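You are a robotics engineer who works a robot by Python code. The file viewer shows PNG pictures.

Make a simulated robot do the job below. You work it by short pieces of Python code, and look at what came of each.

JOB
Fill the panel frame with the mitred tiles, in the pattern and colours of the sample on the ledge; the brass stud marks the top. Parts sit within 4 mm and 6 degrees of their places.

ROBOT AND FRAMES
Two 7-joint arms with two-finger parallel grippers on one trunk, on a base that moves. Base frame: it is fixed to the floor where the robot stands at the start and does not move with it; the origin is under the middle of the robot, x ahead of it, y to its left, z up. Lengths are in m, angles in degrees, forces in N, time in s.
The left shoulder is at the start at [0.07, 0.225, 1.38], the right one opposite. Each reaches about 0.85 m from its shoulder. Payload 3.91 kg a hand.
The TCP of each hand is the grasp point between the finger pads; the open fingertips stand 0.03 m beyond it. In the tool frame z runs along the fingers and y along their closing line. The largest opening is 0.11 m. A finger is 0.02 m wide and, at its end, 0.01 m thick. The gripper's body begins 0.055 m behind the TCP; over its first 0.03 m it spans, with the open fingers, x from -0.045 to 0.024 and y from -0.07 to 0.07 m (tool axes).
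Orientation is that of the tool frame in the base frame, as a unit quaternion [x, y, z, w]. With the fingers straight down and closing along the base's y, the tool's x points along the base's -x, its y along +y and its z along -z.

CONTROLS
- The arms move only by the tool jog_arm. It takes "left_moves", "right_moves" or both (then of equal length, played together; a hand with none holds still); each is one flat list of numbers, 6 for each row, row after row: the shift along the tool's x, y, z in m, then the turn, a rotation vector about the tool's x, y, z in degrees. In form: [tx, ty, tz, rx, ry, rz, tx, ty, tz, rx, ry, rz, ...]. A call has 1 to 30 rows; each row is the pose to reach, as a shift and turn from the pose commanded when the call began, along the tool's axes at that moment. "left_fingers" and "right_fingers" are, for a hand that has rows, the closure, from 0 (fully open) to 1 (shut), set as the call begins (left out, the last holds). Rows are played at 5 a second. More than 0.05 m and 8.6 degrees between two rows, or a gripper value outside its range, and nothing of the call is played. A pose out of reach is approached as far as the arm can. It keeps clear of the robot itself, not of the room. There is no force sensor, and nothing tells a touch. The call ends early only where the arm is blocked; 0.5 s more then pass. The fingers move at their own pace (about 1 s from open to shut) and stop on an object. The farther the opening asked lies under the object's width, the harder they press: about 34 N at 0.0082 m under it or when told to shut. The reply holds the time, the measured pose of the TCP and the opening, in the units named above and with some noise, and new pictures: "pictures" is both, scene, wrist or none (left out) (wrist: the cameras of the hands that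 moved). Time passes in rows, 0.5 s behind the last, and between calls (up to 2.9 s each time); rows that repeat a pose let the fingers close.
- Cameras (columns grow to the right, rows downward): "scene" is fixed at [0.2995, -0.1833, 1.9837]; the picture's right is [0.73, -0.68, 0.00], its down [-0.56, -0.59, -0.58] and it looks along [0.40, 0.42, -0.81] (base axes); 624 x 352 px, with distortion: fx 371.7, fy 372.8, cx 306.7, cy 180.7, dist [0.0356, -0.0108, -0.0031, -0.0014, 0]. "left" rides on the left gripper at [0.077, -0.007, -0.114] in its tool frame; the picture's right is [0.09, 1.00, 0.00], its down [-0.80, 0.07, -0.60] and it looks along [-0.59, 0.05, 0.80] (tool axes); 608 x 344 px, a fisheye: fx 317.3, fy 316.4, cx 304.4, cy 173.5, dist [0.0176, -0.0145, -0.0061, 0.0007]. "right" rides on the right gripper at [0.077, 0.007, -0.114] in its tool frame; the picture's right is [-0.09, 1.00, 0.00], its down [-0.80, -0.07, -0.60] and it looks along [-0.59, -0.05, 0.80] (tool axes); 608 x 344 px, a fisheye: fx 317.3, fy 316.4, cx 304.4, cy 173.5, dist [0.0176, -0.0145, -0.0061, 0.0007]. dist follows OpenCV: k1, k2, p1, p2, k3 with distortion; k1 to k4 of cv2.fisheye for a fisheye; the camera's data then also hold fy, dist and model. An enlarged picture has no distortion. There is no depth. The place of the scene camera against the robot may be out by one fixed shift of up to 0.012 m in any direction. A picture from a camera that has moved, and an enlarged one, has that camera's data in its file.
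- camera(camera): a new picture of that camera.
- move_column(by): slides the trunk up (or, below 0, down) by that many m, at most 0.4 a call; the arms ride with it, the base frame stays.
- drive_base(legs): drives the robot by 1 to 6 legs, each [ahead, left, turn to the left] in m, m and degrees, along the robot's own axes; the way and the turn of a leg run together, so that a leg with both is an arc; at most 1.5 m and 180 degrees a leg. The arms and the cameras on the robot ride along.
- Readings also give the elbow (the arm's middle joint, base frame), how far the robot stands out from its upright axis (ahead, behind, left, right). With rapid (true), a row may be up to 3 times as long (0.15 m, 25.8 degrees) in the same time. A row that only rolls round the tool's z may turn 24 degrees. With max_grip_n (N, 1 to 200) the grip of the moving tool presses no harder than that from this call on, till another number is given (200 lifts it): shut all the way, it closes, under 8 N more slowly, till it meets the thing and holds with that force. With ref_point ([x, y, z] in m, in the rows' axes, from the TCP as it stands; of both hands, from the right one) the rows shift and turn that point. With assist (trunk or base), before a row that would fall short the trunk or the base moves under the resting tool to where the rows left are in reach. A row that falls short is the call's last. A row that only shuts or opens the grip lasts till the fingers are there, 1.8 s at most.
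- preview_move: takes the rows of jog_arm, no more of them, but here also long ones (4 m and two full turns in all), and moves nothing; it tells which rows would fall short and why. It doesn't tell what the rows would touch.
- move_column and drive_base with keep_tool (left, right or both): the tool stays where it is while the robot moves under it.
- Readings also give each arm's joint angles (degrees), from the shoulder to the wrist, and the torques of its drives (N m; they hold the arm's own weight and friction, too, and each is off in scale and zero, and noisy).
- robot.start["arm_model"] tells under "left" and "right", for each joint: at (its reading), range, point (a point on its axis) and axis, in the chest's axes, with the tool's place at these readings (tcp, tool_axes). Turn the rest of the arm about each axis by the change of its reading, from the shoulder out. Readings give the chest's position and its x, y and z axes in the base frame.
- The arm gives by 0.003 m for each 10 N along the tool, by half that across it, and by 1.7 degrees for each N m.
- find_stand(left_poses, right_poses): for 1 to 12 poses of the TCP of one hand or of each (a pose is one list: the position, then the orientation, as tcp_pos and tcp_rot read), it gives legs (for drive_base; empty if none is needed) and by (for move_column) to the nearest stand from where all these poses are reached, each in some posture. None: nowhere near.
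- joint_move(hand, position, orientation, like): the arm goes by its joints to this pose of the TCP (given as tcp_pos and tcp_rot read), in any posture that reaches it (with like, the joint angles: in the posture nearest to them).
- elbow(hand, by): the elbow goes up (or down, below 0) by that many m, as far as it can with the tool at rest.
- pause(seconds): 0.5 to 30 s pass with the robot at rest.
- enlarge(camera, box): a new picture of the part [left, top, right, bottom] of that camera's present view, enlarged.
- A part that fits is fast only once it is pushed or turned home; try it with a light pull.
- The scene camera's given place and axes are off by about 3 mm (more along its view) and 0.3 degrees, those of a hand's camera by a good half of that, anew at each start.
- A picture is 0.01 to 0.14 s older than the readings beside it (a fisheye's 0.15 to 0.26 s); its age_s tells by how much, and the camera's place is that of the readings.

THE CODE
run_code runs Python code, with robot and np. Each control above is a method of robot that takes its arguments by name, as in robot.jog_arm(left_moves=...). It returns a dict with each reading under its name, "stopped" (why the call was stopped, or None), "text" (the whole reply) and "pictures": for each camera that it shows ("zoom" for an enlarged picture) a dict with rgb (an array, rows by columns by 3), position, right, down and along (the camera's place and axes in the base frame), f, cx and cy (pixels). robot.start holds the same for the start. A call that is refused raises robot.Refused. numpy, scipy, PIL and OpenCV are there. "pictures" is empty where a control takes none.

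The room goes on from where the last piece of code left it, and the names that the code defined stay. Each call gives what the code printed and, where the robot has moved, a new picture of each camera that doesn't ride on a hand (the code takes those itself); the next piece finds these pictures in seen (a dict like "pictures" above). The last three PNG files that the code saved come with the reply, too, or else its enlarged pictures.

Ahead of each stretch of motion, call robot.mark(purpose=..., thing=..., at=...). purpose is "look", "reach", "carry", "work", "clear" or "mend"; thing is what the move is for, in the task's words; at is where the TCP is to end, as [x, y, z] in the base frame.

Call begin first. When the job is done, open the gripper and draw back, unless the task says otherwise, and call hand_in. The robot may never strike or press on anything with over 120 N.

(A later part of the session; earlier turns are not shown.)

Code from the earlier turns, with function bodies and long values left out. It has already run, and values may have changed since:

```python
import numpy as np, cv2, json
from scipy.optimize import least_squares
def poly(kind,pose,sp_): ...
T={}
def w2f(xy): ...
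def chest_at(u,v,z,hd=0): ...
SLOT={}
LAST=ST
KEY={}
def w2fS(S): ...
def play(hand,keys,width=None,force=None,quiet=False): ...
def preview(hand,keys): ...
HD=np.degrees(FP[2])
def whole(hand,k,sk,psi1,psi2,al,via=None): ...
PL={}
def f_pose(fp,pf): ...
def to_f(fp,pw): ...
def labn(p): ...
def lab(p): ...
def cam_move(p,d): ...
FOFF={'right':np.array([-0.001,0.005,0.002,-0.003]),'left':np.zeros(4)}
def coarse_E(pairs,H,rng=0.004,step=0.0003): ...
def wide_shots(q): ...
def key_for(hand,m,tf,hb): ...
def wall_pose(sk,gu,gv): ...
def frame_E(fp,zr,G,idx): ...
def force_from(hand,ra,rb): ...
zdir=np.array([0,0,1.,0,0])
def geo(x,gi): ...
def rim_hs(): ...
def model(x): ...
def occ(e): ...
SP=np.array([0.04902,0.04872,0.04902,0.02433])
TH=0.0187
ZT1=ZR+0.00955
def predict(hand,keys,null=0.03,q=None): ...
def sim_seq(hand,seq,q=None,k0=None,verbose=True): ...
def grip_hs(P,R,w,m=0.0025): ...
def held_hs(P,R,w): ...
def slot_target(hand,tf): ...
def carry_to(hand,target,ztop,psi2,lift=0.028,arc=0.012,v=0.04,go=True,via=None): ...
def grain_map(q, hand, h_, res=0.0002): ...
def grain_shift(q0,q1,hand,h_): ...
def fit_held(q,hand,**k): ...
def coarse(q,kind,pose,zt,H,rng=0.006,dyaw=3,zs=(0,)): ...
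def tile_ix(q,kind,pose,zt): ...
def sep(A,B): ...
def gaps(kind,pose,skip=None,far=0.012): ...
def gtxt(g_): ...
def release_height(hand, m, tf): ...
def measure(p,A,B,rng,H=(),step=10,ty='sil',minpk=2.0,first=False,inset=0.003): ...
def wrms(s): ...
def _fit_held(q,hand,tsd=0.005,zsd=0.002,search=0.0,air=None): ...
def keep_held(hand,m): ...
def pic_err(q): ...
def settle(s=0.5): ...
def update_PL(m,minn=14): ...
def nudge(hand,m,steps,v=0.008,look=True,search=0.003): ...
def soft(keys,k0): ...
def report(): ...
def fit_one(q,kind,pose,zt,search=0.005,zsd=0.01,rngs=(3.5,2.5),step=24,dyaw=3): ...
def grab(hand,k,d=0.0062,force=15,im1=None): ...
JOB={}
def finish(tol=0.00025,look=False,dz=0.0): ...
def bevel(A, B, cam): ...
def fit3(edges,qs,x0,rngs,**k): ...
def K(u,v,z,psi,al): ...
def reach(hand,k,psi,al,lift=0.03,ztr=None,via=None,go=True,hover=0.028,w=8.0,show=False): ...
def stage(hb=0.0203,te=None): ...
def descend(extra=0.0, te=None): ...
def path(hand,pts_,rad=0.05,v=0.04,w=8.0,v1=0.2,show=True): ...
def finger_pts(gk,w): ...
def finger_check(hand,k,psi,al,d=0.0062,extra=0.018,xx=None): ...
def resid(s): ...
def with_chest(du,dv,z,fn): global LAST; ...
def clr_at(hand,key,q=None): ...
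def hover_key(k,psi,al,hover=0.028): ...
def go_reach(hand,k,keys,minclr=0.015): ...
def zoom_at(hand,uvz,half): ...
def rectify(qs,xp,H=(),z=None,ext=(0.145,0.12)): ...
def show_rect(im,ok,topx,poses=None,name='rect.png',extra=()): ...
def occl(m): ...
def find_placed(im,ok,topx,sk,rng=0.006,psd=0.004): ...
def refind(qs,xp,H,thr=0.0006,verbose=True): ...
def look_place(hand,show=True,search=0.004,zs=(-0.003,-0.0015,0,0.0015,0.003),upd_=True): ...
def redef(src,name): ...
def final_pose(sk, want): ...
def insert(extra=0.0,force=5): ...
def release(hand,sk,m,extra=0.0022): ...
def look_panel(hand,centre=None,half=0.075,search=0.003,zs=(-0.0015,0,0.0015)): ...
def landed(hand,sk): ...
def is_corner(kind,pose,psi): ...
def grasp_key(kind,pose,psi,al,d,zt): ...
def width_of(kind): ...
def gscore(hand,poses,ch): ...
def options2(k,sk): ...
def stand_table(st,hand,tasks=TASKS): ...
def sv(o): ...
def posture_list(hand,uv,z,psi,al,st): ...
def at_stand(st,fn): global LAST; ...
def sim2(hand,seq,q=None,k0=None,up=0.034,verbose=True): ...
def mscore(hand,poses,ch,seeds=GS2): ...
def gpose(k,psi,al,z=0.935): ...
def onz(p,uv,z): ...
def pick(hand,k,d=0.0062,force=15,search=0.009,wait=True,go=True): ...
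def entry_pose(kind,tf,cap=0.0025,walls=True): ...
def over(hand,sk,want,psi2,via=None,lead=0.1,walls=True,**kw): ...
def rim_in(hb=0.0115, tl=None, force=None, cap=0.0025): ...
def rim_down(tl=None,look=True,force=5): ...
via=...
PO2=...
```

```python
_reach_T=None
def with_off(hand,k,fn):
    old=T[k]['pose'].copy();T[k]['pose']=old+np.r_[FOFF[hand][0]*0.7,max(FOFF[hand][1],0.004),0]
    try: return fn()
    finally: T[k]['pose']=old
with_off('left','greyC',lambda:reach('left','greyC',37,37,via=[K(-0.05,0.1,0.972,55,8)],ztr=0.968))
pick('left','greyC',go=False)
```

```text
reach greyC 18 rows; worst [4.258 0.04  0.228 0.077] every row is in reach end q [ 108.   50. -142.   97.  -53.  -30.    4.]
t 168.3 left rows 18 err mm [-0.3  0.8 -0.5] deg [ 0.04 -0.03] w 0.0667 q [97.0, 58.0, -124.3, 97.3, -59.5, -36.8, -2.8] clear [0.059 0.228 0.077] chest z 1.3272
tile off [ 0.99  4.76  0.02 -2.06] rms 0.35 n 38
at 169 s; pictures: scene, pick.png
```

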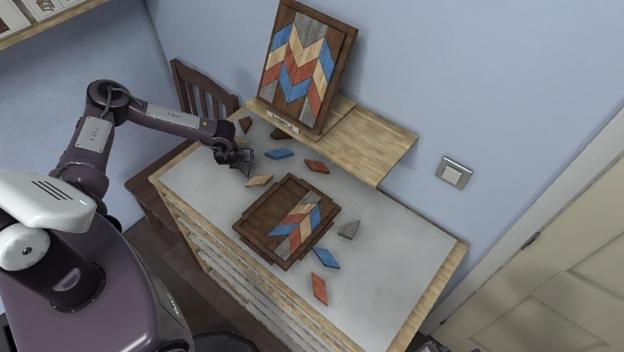

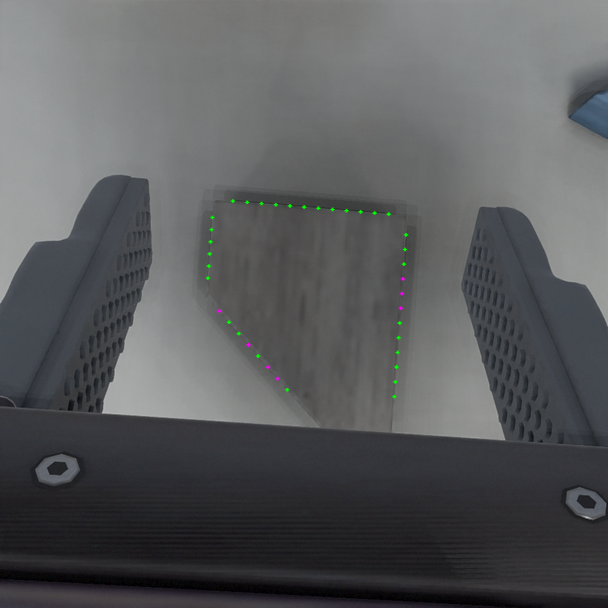

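```python
def final_pose(sk,want):
    # want: neighbour -> gap in mm ('du','dv': offset from the drawn place; 'push': neighbours that may be pushed)
    s_=SLOT[sk];kind=s_['kind'];p0=s_['pose'];push=want.get('push',());w_={k_:v for k_,v in want.items() if k_!='push'}
    def r(x):
        g_=gaps(kind,p0+[x[0]/1000,x[1]/1000,0],far=1);g2=dict(g_,du=x[0]/1000,dv=x[1]/1000)
        return np.r_[[g2[k_]*1000-v for k_,v in w_.items()],[3*min(0,v*1000-0.15) for k_,v in g_.items() if k_ not in w_ and k_ not in push],0.05*x]
    x=least_squares(r,np.zeros(2),diff_step=None,x_scale=1,jac='3-point').x;return p0+[x[0]/1000,x[1]/1000,0]
grab('left','greyC',d=0.006)
want={'far':0.7,'dv':-1.0,'push':[(3,1),(3,2)]}
m=over('left',(2,1),want,0,arc=0.008)
```

```text
t 170.5 left rows 4 err mm [-0.6 -2.4  1.1] deg [ 0.03 -0.03] w 0.0667 q [92.9, 55.8, -125.0, 94.2, -55.1, -37.6, -3.5] clear [0.076 0.228 0.049] chest z 1.327
t 172.3 left rows 1 err mm [-0.4 -2.8  0.7] deg [ 0.09 -0.19] w 0.0484 q [92.8, 55.7, -124.9, 94.1, -55.2, -37.5, -3.5] clear [0.075 0.227 0.049] chest z 1.327
gripped: shift [ 0.34  0.52 -0.08  0.59] depth 6.6 rms 0.39
final [ 0.0998 -0.9975] far:0.7 31:-3.2 32:0.4 | entry [-1.7999  5.7006] far:2.5 31:2.5 32:4.7
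carry 10 rows; worst [22.598  0.031  0.193  0.066] every row is in reach end q [  92.   36. -117.   90.  -48.  -32.  -28.]
t 175.3 left rows 10 err mm [-0.8 -1.1  0.8] deg [0.19 0.16] w 0.0484 q [94.0, 34.6, -120.2, 91.2, -47.0, -31.8, -25.0] clear [0.038 0.194 0.083] chest z 1.3303
held moved [-0.08  0.1   0.01 -0.03  0.04  0.02] tilt [-0.29 -0.41] depth 6.6 rms 0.46
frame [2.17 3.05 0.31] dz -1.75 tilt [0.27 0.01] rms 0.52 n 186 | tile in frame [107.52  29.95 179.84] bottom 25.2
  placed tiles differ by 41:(0.1 0.1 0.8) 31:(-0.0 0.5 -0.1)
  gaps far:4.7 31:2.6 32:5.3
at 176 s; pictures: scene, pick.png, place.png
```

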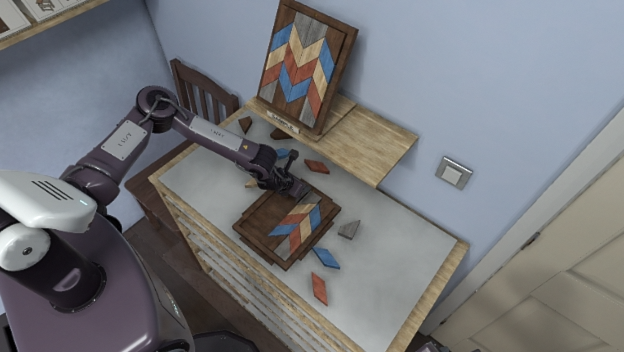

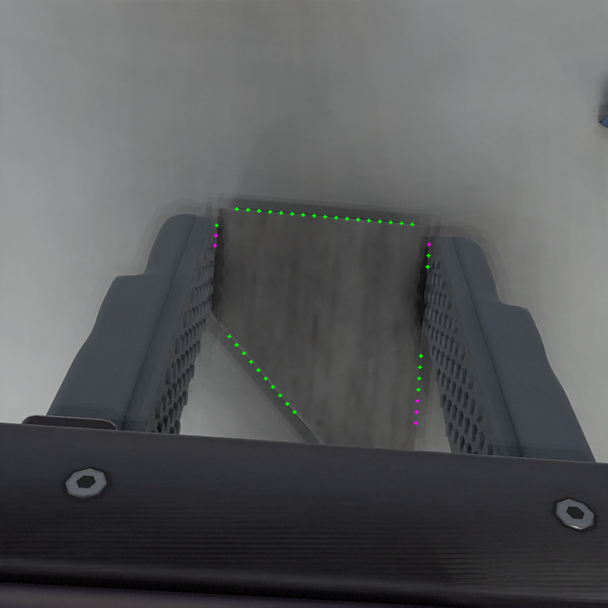

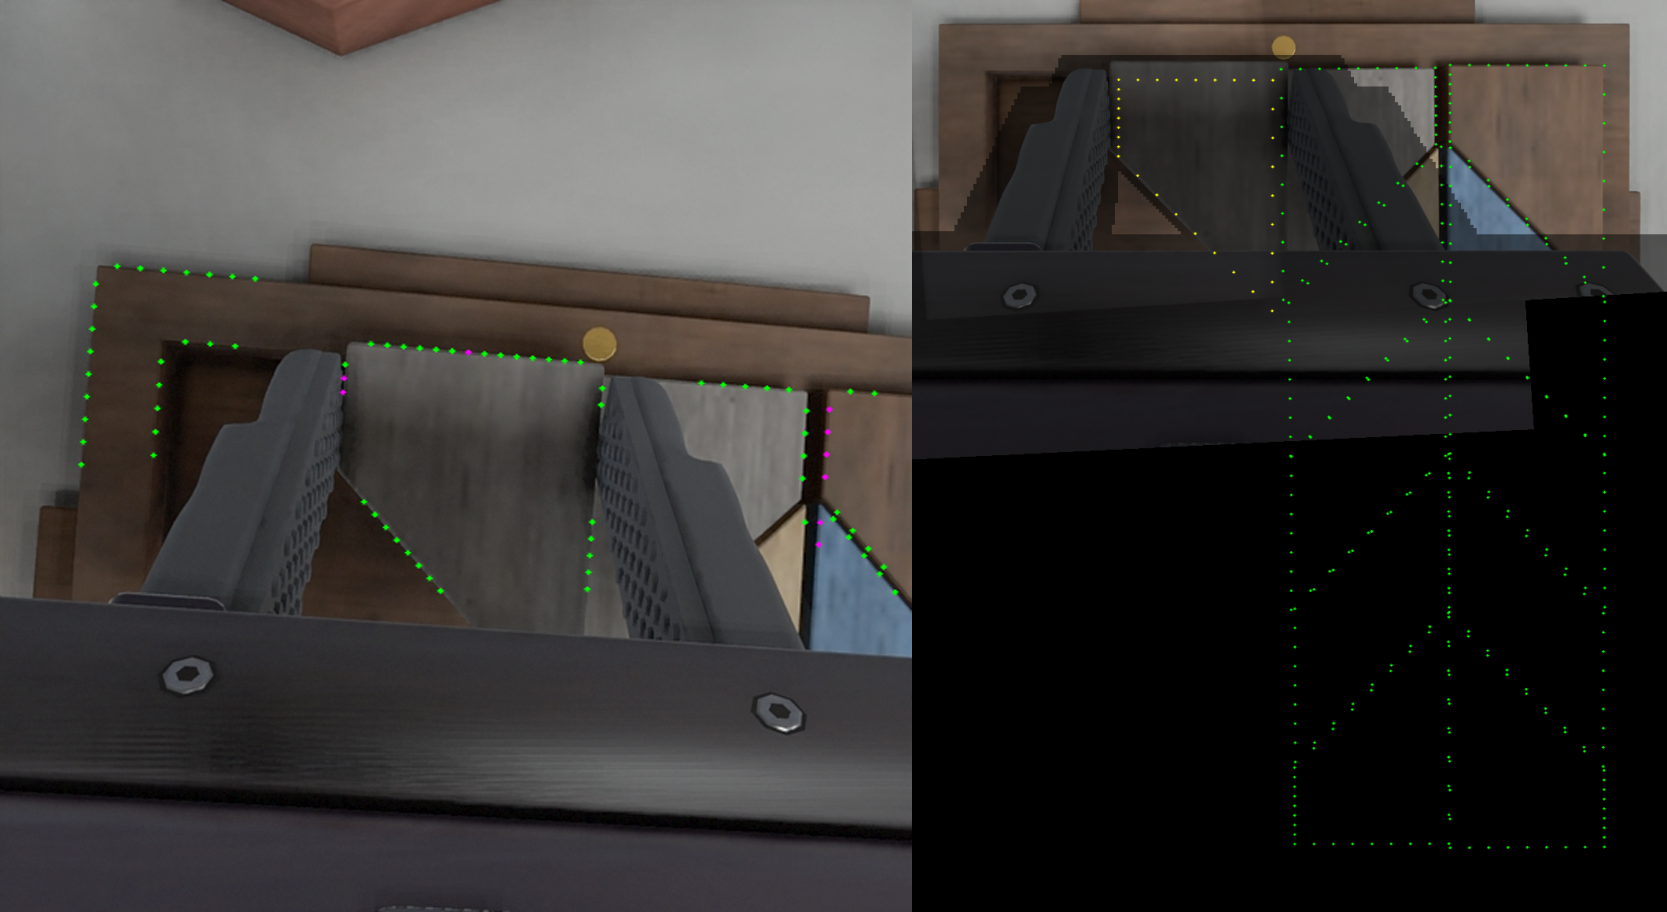

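```python
def expect_push(kind,tf,push):
    movers=[(kind,tf)]
    for sk in push:
        n=0
        while min(sep(poly(kd,p_,SP),poly(PL[sk]['kind'],PL[sk]['pose'],SP)) for kd,p_ in movers)<-0.00005 and n<60: PL[sk]['pose'][1]-=0.0001;n+=1
        if n: PL[sk]['sd']=0.0007;PL[sk]['fresh']=False
        movers.append((PL[sk]['kind'],PL[sk]['pose']))
def insert(extra=0.0,force=6,hlow=0.0):
    hand,sk,want,m=JOB['hand'],JOB['sk'],JOB['want'],JOB['m'];kind=SLOT[sk]['kind']
    tf=final_pose(sk,want);te=entry_pose(kind,tf);tp=tf+(te-tf)*extra;hr=release_height(hand,m,tf)
    if min(gaps(kind,te).values())<0.0019: raise RuntimeError('tight: stage it')
    hr=max(hr,release_height(hand,m,te));h2=min(hr+0.0005,0.007) if hr>0.003 else 0.005
    expect_push(kind,tp,want.get('push',()))
    JOB['m']=m=nudge(hand,m,[(te,min(0.021,m['hb']-0.001)),(te,max(h2,hr)),(tp,max(hr,0.0018))],force=force);return m
m=insert(force=7);report()
```

```text
t 177.3 left rows 5 err mm [ 0.  -1.7  0. ] deg [ 0.06 -0.05] w 0.0488 q [91.5, 32.4, -120.6, 87.8, -44.9, -31.9, -26.0] clear [0.055 0.189 0.065] chest z 1.3303
held moved [-0.02 -0.07 -0.05  0.24 -0.03 -0.  ] tilt [-0.28 -0.24] depth 6.8 rms 0.37
frame [1.58 2.6  0.34] dz -0.96 tilt [0.32 0.05] rms 0.48 n 198 | tile in frame [112.29  24.08 179.8 ] bottom 7.2
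  placed tiles differ by 41:(-0.0 0.1 0.4)
  gaps far:-0.0 31:0.2 32:1.9
  commanded [  4.11  -6.1  -17.42] missed by [ 0.66  0.23 -0.57 -0.22] F [-0.1  0.2 -0.5]
(3, 1) greyD off -0.2 -0.4 mm 0.4 deg | far:0.8 41:1.0 42:1.7 32:0.1
(3, 2) cream1 off -0.4 -0.4 mm 0.7 deg | 41:2.3 43:1.0 42:1.2 31:0.1 33:-0.5
(3, 3) red2 off 0.1 -0.1 mm -0.1 deg | 44:1.6 43:1.3 42:1.5 32:-0.5 34:0.3
(3, 4) blue2 off 1.5 -1.2 mm 0.2 deg | 45:2.2 44:0.1 43:0.5 33:0.3 35:1.1
(3, 5) brownG off 0.5 -1.2 mm 0.2 deg | near:1.2 45:0.2 44:0.4 34:1.1
(4, 1) brownH off 0.7 -0.8 mm -0.0 deg | far:0.1 right:-0.3 42:1.2 31:1.0 32:2.3
(4, 2) blue1 off -0.4 -1.0 mm -0.0 deg | right:-0.5 41:1.2 43:-0.2 31:1.7 32:1.2 33:1.5
(4, 3) cream2 off 0.9 -0.9 mm 0.2 deg | right:-0.6 44:1.4 42:-0.2 32:1.0 33:1.3 34:0.5
(4, 4) red4 off 0.0 -0.6 mm -0.1 deg | right:-0.1 45:0.7 43:1.4 33:1.6 34:0.1 35:0.4
(4, 5) greyF off -0.6 -0.8 mm 0.3 deg | near:0.1 right:-0.4 44:0.7 34:2.2 35:0.2
at 178 s; pictures: scene, place.png
```

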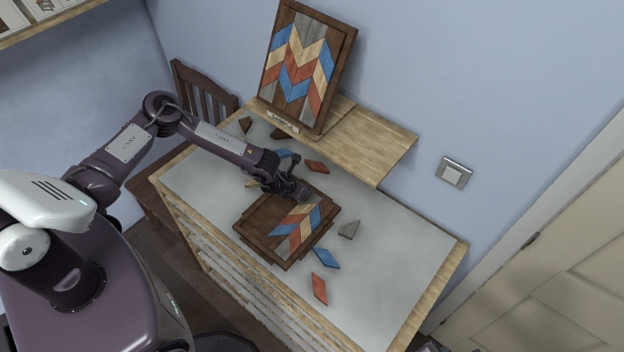

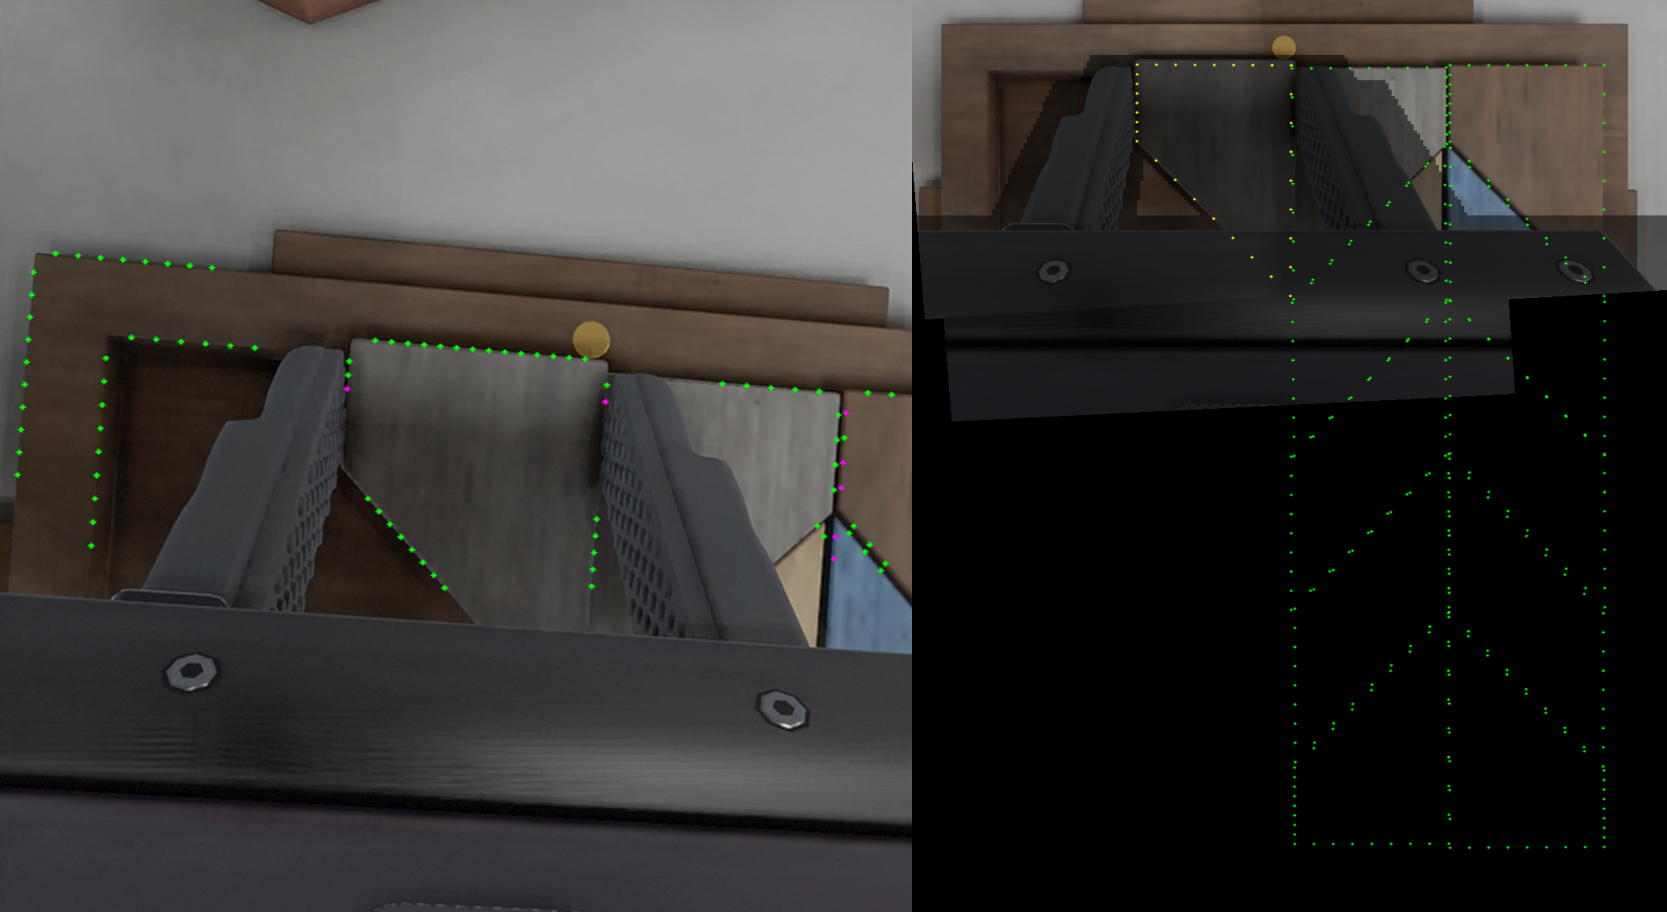

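```python
release('left',(2,1),JOB['m']);m=landed('left',(2,1))
for al in (10,18,26):
    sim2('left',[('cream3',(2,2),-51,45,al)]);print('    ',whole('left','cream3',(2,2),-51,45,al)[0][:200],finger_check('left','cream3',-51,al))
```

```text
t 178.6 left rows 1 err mm [ 0.5 -1.6  1. ] deg [-0.05 -0.05] w 0.0528 q [91.6, 32.3, -120.4, 87.7, -45.2, -31.8, -25.9] clear [0.054 0.188 0.066] chest z 1.3303
frame [1.22 3.17 0.29] dz -1.20 rms 0.41
  placed tiles differ by 21:(-0.8 0.8 0.3)
landed (2, 1) shift [-0.6  0.6  0.3] off [ 0.2 -0.1] far:0.6 31:1.0 32:1.8
cream3  (2, 2) -51>45 a10 | ok 1 mg 11 clr -0.024 [  89.   46. -134.   38.  -47.   39. -120.] | ok 1 mg 7 clr -0.010 low 0.078 [  86.   23. -106.   69.  -75.   -7.   14.]
     every row is in reach {'brownA': 20.0, 'frame': np.float64(225.3)}
cream3  (2, 2) -51>45 a18 | ok 1 mg 15 clr 0.001 [  89.   53. -130.   44.  -40.   38. -119.] | ok 1 mg 4 clr 0.017 low 0.075 [  86.   21. -106.   71.  -77.  -15.   18.]
     every row is in reach {'brownA': 18.1, 'frame': np.float64(223.7)}
cream3  (2, 2) -51>45 a26 | ok 1 mg 17 clr 0.026 [  87.   58. -128.   48.  -32.   39. -118.] | ok 1 mg 0 clr 0.036 low 0.071 [  84.   18. -106.   71.  -81.  -23.   23.]
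     every row is in reach {'brownA': 21.2, 'frame': np.float64(226.4)}
at 179 s; pictures: scene, after.png
```

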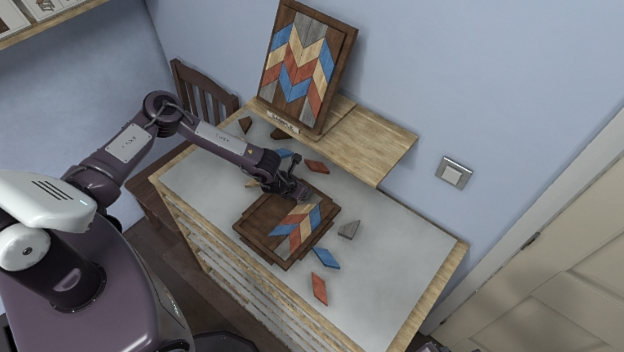

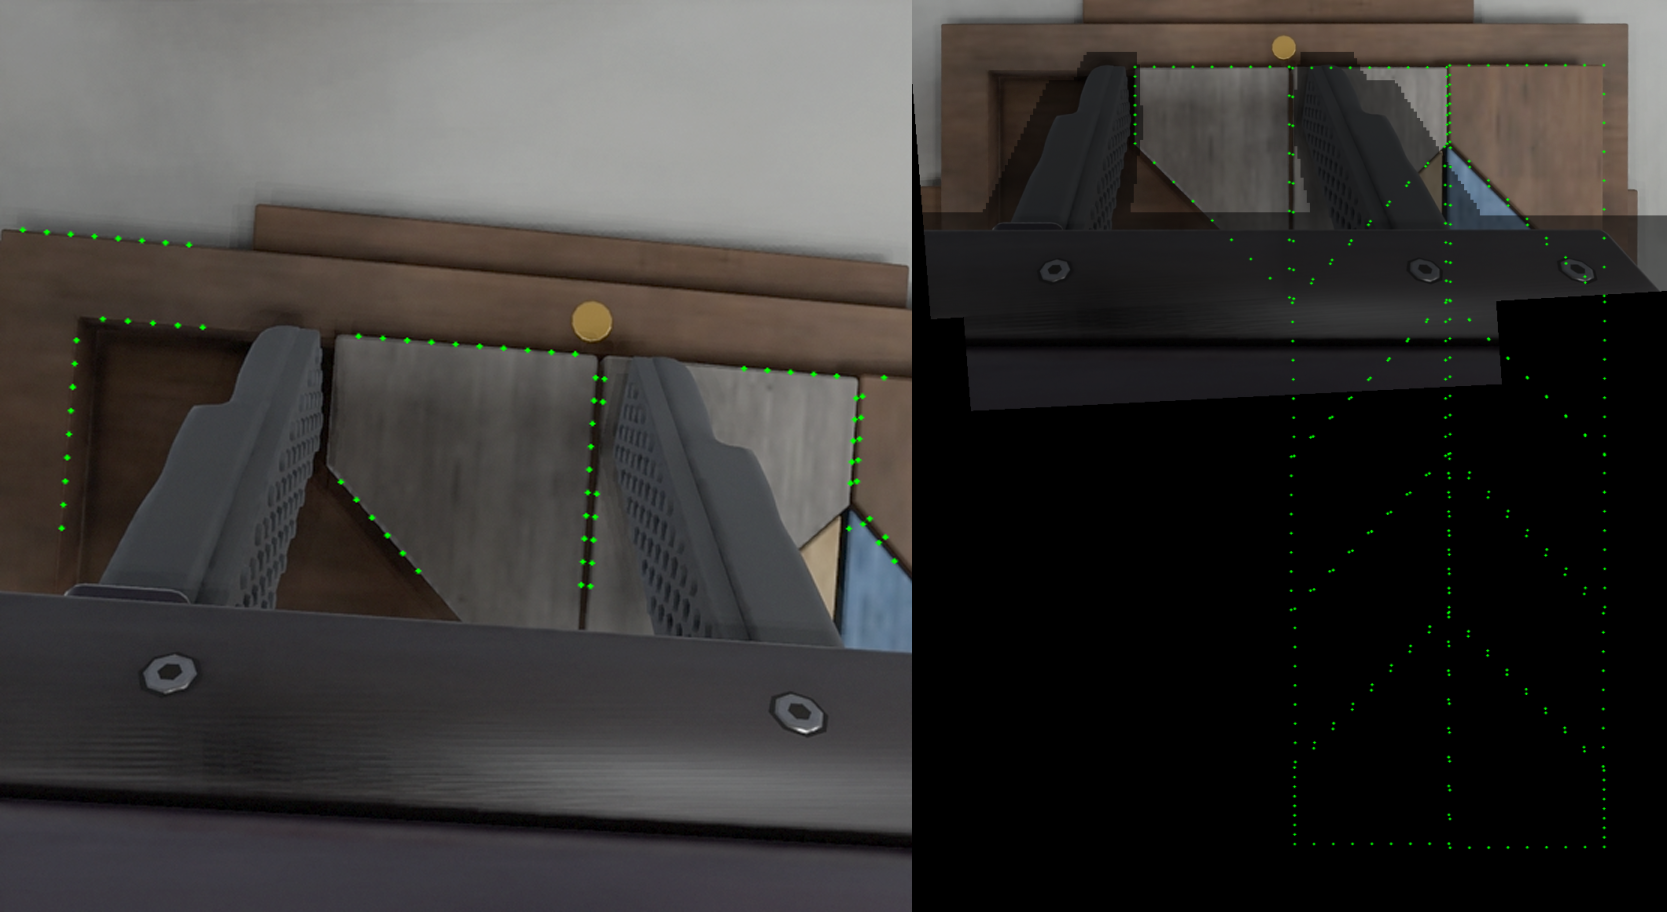

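```python
predict.__defaults__=(0.12,None)
with_off('left','cream3',lambda:reach('left','cream3',-51,23,lift=0.02,ztr=0.955,via=[K(0.04,0.2,0.962,-28,35)],show=True))
pick('left','cream3',go=False)
```

```text
reach cream3 13 rows; worst [26.18   0.032  0.138  0.083] every row is in reach end q [  88.   58. -118.   45.  -48.   36. -128.]
[0.107 0.029] 0.949 0 37 [28.918  0.037  0.19   0.083] [  92.   34. -118.   89.  -47.  -31.  -28.]
[0.097 0.054] 0.956 -4 37 [28.296  0.032  0.199  0.09 ] [  93.   42. -119.   94.  -43.  -31.  -35.]
[0.084 0.088] 0.957 -10 36 [26.86   0.034  0.21   0.092] [  94.   51. -120.  100.  -38.  -29.  -47.]
[0.071 0.122] 0.959 -15 36 [26.18   0.038  0.222  0.094] [  95.   60. -121.  104.  -33.  -25.  -59.]
[0.061 0.158] 0.96 -21 35 [26.579  0.041  0.229  0.096] [  95.   69. -120.  105.  -31.  -18.  -71.]
[0.058 0.195] 0.961 -27 34 [27.94   0.04   0.228  0.098] [  95.   75. -119.  103.  -32.  -10.  -82.]
[0.063 0.232] 0.962 -32 32 [29.725  0.033  0.218  0.1  ] [  94.   77. -117.   98.  -35.   -2.  -91.]
[0.075 0.268] 0.963 -36 30 [31.331  0.034  0.201  0.102] [  94.   76. -116.   90.  -38.    7.  -99.]
[0.091 0.301] 0.963 -41 28 [32.219  0.051  0.179  0.105] [  93.   73. -115.   79.  -42.   14. -107.]
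[0.107 0.333] 0.963 -45 26 [31.869  0.073  0.158  0.107] [  93.   68. -115.   67.  -46.   22. -115.]
[0.119 0.358] 0.961 -48 24 [30.402  0.093  0.143  0.106] [  92.   63. -117.   56.  -48.   29. -122.]
[0.123 0.374] 0.951 -50 23 [29.128  0.109  0.139  0.096] [  89.   60. -118.   49.  -48.   33. -126.]
[0.123 0.38 ] 0.944 -51 23 [28.751  0.118  0.138  0.089] [  88.   58. -118.   45.  -48.   36. -128.]
t 181.6 left rows 13 err mm [ 0.1 -0.1 -1. ] deg [0.15 0.02] w 0.0528 q [93.6, 59.6, -126.8, 50.4, -43.2, 36.7, -122.8] clear [0.118 0.138 0.088] chest z 1.3264
tile off [ 1.84  5.46  0.71 -2.67] rms 0.49 n 49
at 182 s; pictures: scene, pick.png
```

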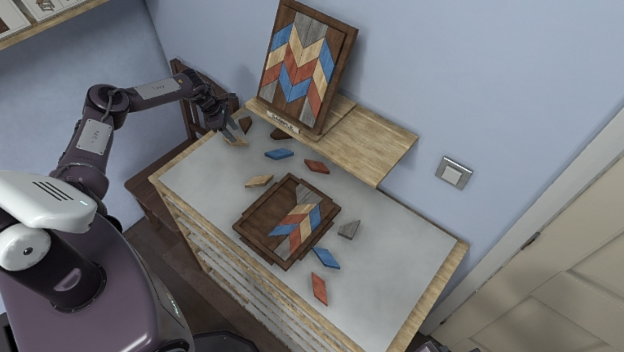

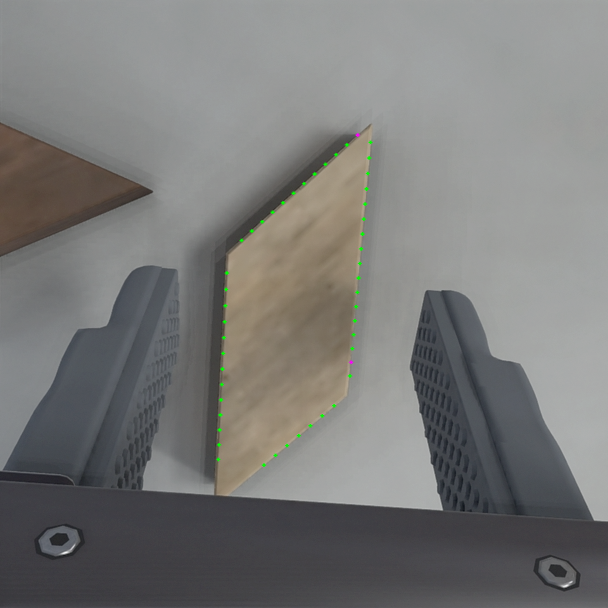

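```python
grab('left','cream3',d=0.006)
want={(2,1):0.3,'dv':-0.9,'push':[(3,2),(3,3)]}
via=lambda a,b:[K(0.0,0.24,a[2],-12,23)]
tf=final_pose((2,2),want)
keys=carry_to('left',slot_target('left',entry_pose('\\',tf)),ZT1+TH+0.0055,45+HD,via=via,arc=0.008,go=False)
pr=predict('left',keys)
for k_,p_ in zip(keys,pr): print(np.round(w2f(k_[:2]),3),k_[2:].round(3),p_[1:5].round(3),p_[5:].round())
if pr[:,2].min()>0.02 and preview('left',keys)=='every row is in reach': m=over('left',(2,2),want,45,via=via,arc=0.008)
```

```text
t 184.0 left rows 4 err mm [-0.5 -2.  -0.4] deg [ 0.01 -0.02] w 0.0528 q [88.0, 58.0, -125.3, 47.8, -38.8, 36.8, -121.0] clear [0.132 0.138 0.058] chest z 1.3264
t 186.1 left rows 1 err mm [-0.4 -1.7 -0.3] deg [-0.26  0.08] w 0.0337 q [87.8, 57.9, -125.2, 47.4, -38.6, 37.2, -121.0] clear [0.132 0.137 0.058] chest z 1.3264
gripped: shift [-0.22  0.45 -0.37  0.61] depth 6.6 rms 0.31
carry 16 rows; worst [5.363 0.036 0.138 0.077] every row is in reach end q [  93.   18. -116.   75.  -77.  -11.   25.]
[0.123 0.378] [  0.932 -42.475  23.   ] [22.94   0.122  0.138  0.077] [  89.   58. -124.   47.  -42.   37. -123.]
[0.116 0.367] [  0.956 -40.268  23.   ] [26.042  0.101  0.145  0.101] [  94.   63. -121.   56.  -47.   30. -122.]
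[0.091 0.34 ] [  0.957 -32.776  23.   ] [31.783  0.078  0.167  0.102] [  94.   70. -115.   71.  -48.   18. -111.]
[0.067 0.313] [  0.957 -25.171  23.   ] [35.07   0.059  0.19   0.102] [  93.   76. -112.   84.  -48.    7. -100.]
[0.043 0.287] [  0.957 -17.566  23.   ] [35.31   0.048  0.213  0.102] [  92.   79. -110.   94.  -49.   -2.  -88.]
[0.023 0.26 ] [ 0.957 -9.961 23.   ] [34.148  0.048  0.232  0.102] [  90.   79. -108.  102.  -50.  -10.  -76.]
[0.012 0.232] [ 0.957 -2.357 23.   ] [31.723  0.052  0.241  0.102] [  89.   77. -107.  107.  -52.  -17.  -63.]
[0.01  0.204] [ 0.957  5.248 23.   ] [27.832  0.053  0.243  0.102] [  88.   71. -106.  108.  -56.  -22.  -49.]
[0.015 0.176] [ 0.957 12.853 23.   ] [22.825  0.05   0.239  0.102] [  88.   64. -105.  106.  -61.  -25.  -35.]
[0.021 0.147] [ 0.957 20.458 23.   ] [17.433  0.046  0.233  0.102] [  88.   56. -104.  103.  -67.  -27.  -21.]
[0.027 0.119] [ 0.957 28.063 23.   ] [12.469  0.043  0.227  0.102] [  88.   48. -104.   98.  -72.  -26.   -8.]
[0.034 0.09 ] [ 0.957 35.667 23.   ] [8.588 0.04  0.222 0.102] [  89.   39. -105.   93.  -75.  -24.    4.]
[0.04  0.063] [ 0.957 42.827 23.   ] [6.178 0.038 0.217 0.102] [  90.   31. -108.   86.  -78.  -21.   13.]
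[0.044 0.043] [ 0.957 48.261 23.   ] [5.363 0.036 0.214 0.102] [  92.   25. -110.   80.  -79.  -17.   20.]
[0.047 0.029] [ 0.956 51.886 23.   ] [5.642 0.036 0.212 0.101] [  93.   20. -113.   76.  -78.  -13.   24.]
[0.048 0.026] [ 0.949 52.768 23.   ] [7.364 0.042 0.211 0.094] [  93.   18. -116.   75.  -77.  -11.   25.]
final [-0.2448 -0.8971] 31:1.1 32:0.2 33:0.4 21:0.3 | entry [-0.5209  2.597 ] 31:3.3 32:2.8 33:2.5 21:2.5
carry 16 rows; worst [5.371 0.036 0.138 0.077] every row is in reach end q [  93.   18. -116.   75.  -77.  -12.   25.]
t 190.3 left rows 16 err mm [-0.4 -1.3 -0.3] deg [-0.15 -0.2 ] w 0.0337 q [94.5, 18.5, -116.7, 77.0, -76.5, -10.9, 26.8] clear [0.043 0.211 0.093] chest z 1.3257
held moved [ 0.08  0.04  0.03 -0.03 -0.01  0.04] tilt [0.01 0.35] depth 6.6 rms 0.36
frame [1.51 3.28 0.28] dz -1.50 tilt [0.08 0.16] rms 0.21 n 236 | tile in frame [ 49.11  25.88 179.59] bottom 25.2
  placed tiles differ by 41:(0.1 -0.4 0.0) 31:(0.3 -0.6 -0.3)
  gaps 31:3.1 32:2.2 33:2.2 21:1.5
at 191 s; pictures: scene, pick.png, place.png
```

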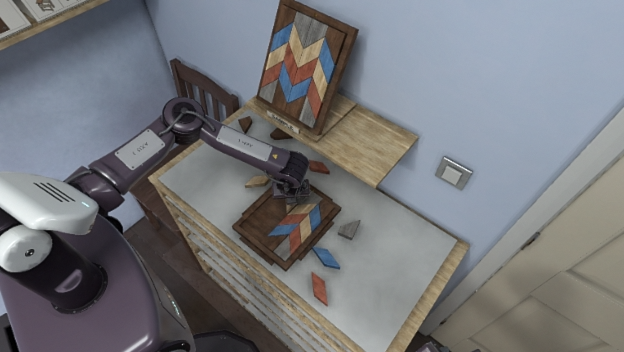

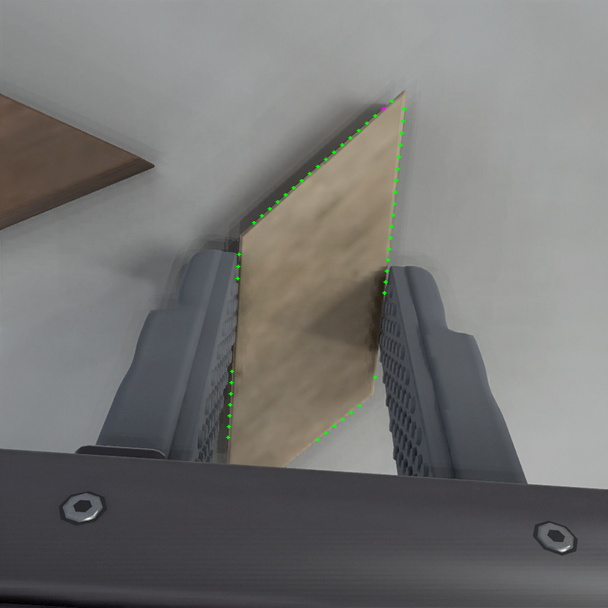

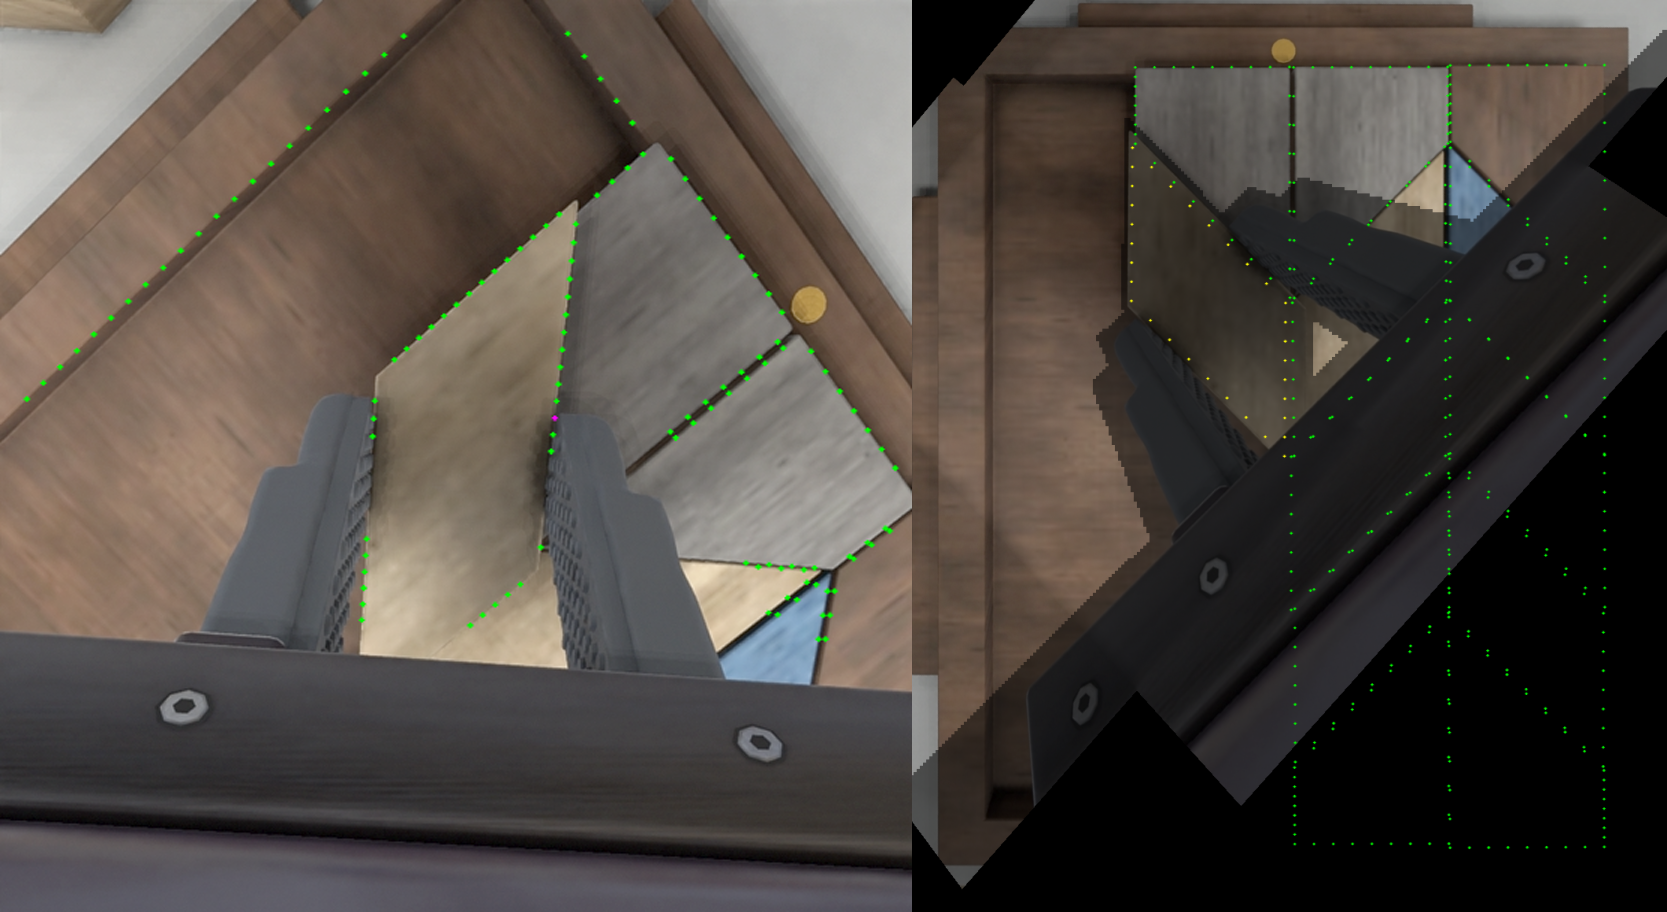

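```python
m=insert(force=5)
```

```text
t 191.9 left rows 4 err mm [ 0.9 -1.5 -0.9] deg [-0.11 -0.05] w 0.0344 q [92.4, 17.5, -117.3, 75.1, -74.8, -11.8, 27.0] clear [0.053 0.21  0.075] chest z 1.3257
held moved [-0.08 -0.    0.01  0.05  0.06 -0.05] tilt [-0.15  0.03] depth 6.6 rms 0.26
frame [1.78 3.37 0.22] dz -0.84 tilt [0.12 0.15] rms 0.18 n 229 | tile in frame [  49.04   23.98 -179.94] bottom 7.1
  placed tiles differ by 31:(0.1 -0.3 -0.2) 32:(-0.2 -0.5 -0.3)
  gaps 31:1.7 32:0.6 33:0.6 21:0.7
  commanded [  0.35  -1.93 -17.52] missed by [-0.41  0.03 -0.6   0.08] F [ 0.  -0.2  0.3]
at 192 s; pictures: scene, place.png
```

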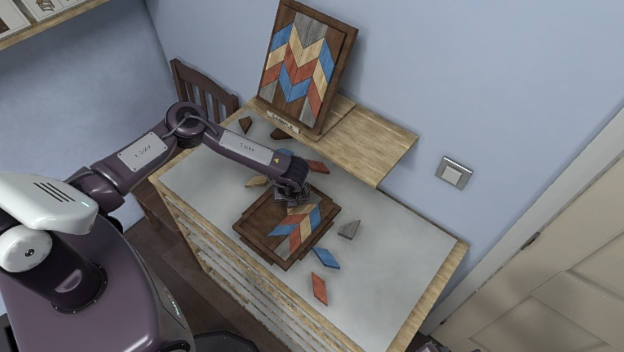

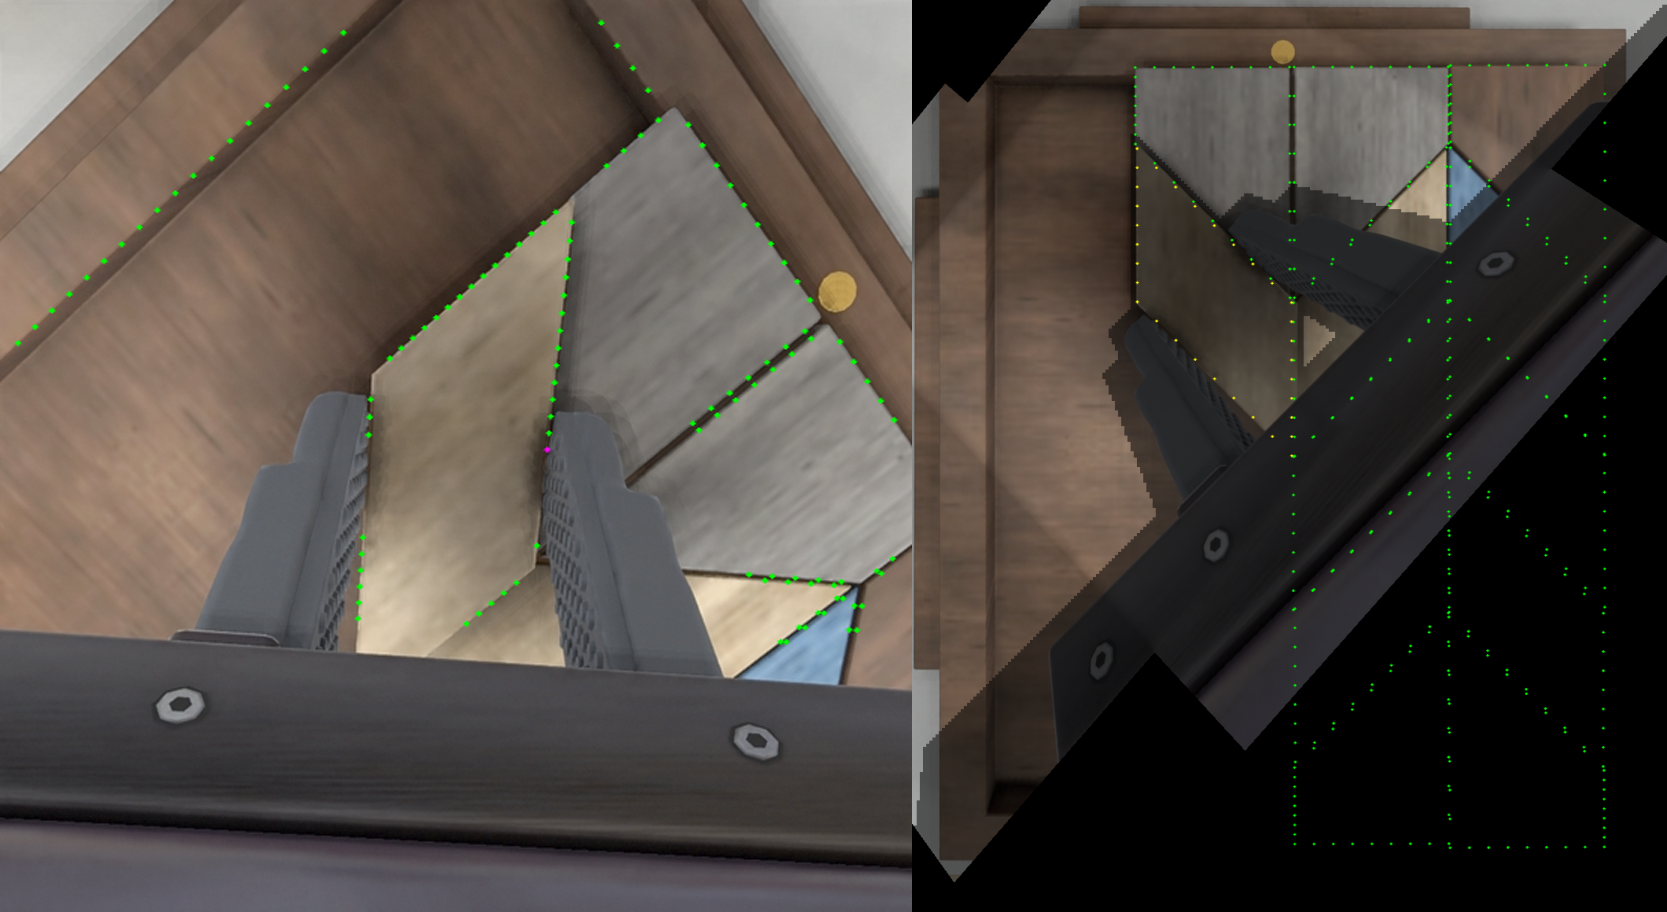

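```python
release('left',(2,2),JOB['m']);m=landed('left',(2,2))
k0=KEY['left']
for al in (47,50):
    hv=with_off('left','red1',lambda:hover_key('red1',-64,al,0.026))
    keys=path('left',[k0+0.022*zdir,K(0.05,0.035,0.958,-15,40),K(0.12,0.05,0.951,-52,al),hv],rad=[0.015,0.04,0.04],v1=0.15,show=(al==50))
    print(finger_check('left','red1',-64,al))
```

```text
t 193.2 left rows 1 err mm [ 0.7 -1.2 -0.4] deg [-0.11 -0.05] w 0.0384 q [92.5, 17.5, -117.2, 75.2, -74.9, -11.8, 27.0] clear [0.053 0.21  0.076] chest z 1.3257
  found moved 22:(0.7 1.2 -1.0)
frame [2.16 2.71 0.29] dz -0.64 rms 0.50
  placed tiles differ by 32:(-0.2 -0.1 0.3) 22:(0.5 0.1 0.1)
landed (2, 2) shift [ 1.1  1.3 -0.9] off [0.4 0.4] 31:2.1 32:2.0 33:2.7 21:-0.2
18 rows; worst [ 1.     9.463 -0.01   0.05   0.064] every row is in reach end q [  78.   30. -116.   34.  -13.   43. -104.]
{'frame': np.float64(46.6)}
18 rows; worst [1.    9.467 0.001 0.052 0.06 ] every row is in reach end q [  77.   31. -115.   34.   -9.   44. -103.]
[0.049 0.025] 0.947 44 23 [9.467 0.045 0.212 0.091] [  95.   18. -119.   76.  -75.  -10.   26.]
[0.049 0.026] 0.951 38 25 [11.744  0.041  0.214  0.095] [  97.   19. -121.   80.  -72.  -12.   23.]
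[0.049 0.027] 0.953 31 27 [14.755  0.04   0.218  0.096] [  99.   20. -123.   85.  -69.  -15.   18.]
[0.049 0.028] 0.955 23 29 [18.112  0.042  0.224  0.095] [ 100.   23. -124.   90.  -66.  -19.   13.]
[0.049 0.03 ] 0.956 16 31 [22.054  0.045  0.23   0.094] [ 100.   26. -125.   94.  -62.  -24.    5.]
[0.05  0.031] 0.956 8 33 [21.631  0.049  0.236  0.093] [ 100.   30. -125.   98.  -57.  -28.   -4.]
[0.052 0.033] 0.956 1 36 [21.182  0.052  0.241  0.091] [ 100.   35. -126.  101.  -50.  -32.  -15.]
[0.055 0.034] 0.957 -7 38 [20.669  0.054  0.244  0.089] [ 100.   40. -126.  104.  -42.  -34.  -28.]
[0.06  0.036] 0.956 -14 40 [20.213  0.056  0.244  0.087] [  98.   45. -127.  105.  -33.  -33.  -43.]
[0.068 0.038] 0.956 -22 42 [20.294  0.055  0.241  0.084] [  97.   50. -127.  105.  -24.  -30.  -58.]
[0.078 0.041] 0.955 -29 44 [21.275  0.052  0.235  0.081] [  94.   54. -126.  103.  -17.  -23.  -71.]
[0.092 0.044] 0.954 -37 46 [23.014  0.048  0.221  0.077] [  92.   56. -124.   99.  -12.  -14.  -81.]
[0.109 0.047] 0.952 -44 48 [25.11   0.044  0.196  0.073] [  89.   56. -122.   92.   -9.   -4.  -89.]
[0.134 0.051] 0.95 -52 49 [27.276  0.045  0.163  0.069] [  86.   53. -120.   82.   -8.    9.  -95.]
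[0.17  0.056] 0.947 -58 50 [29.37   0.02   0.119  0.065] [  83.   47. -118.   68.   -8.   21.  -98.]
[0.198 0.059] 0.944 -61 50 [30.837  0.003  0.086  0.062] [  81.   41. -116.   54.   -9.   31. -101.]
[0.218 0.061] 0.943 -63 50 [31.663  0.001  0.064  0.061] [  78.   35. -115.   43.   -9.   39. -102.]
[0.228 0.062] 0.942 -64 50 [32.073  0.001  0.052  0.06 ] [  77.   31. -115.   34.   -9.   44. -103.]
{'frame': np.float64(46.7)}
at 193 s; pictures: scene, after.png
```

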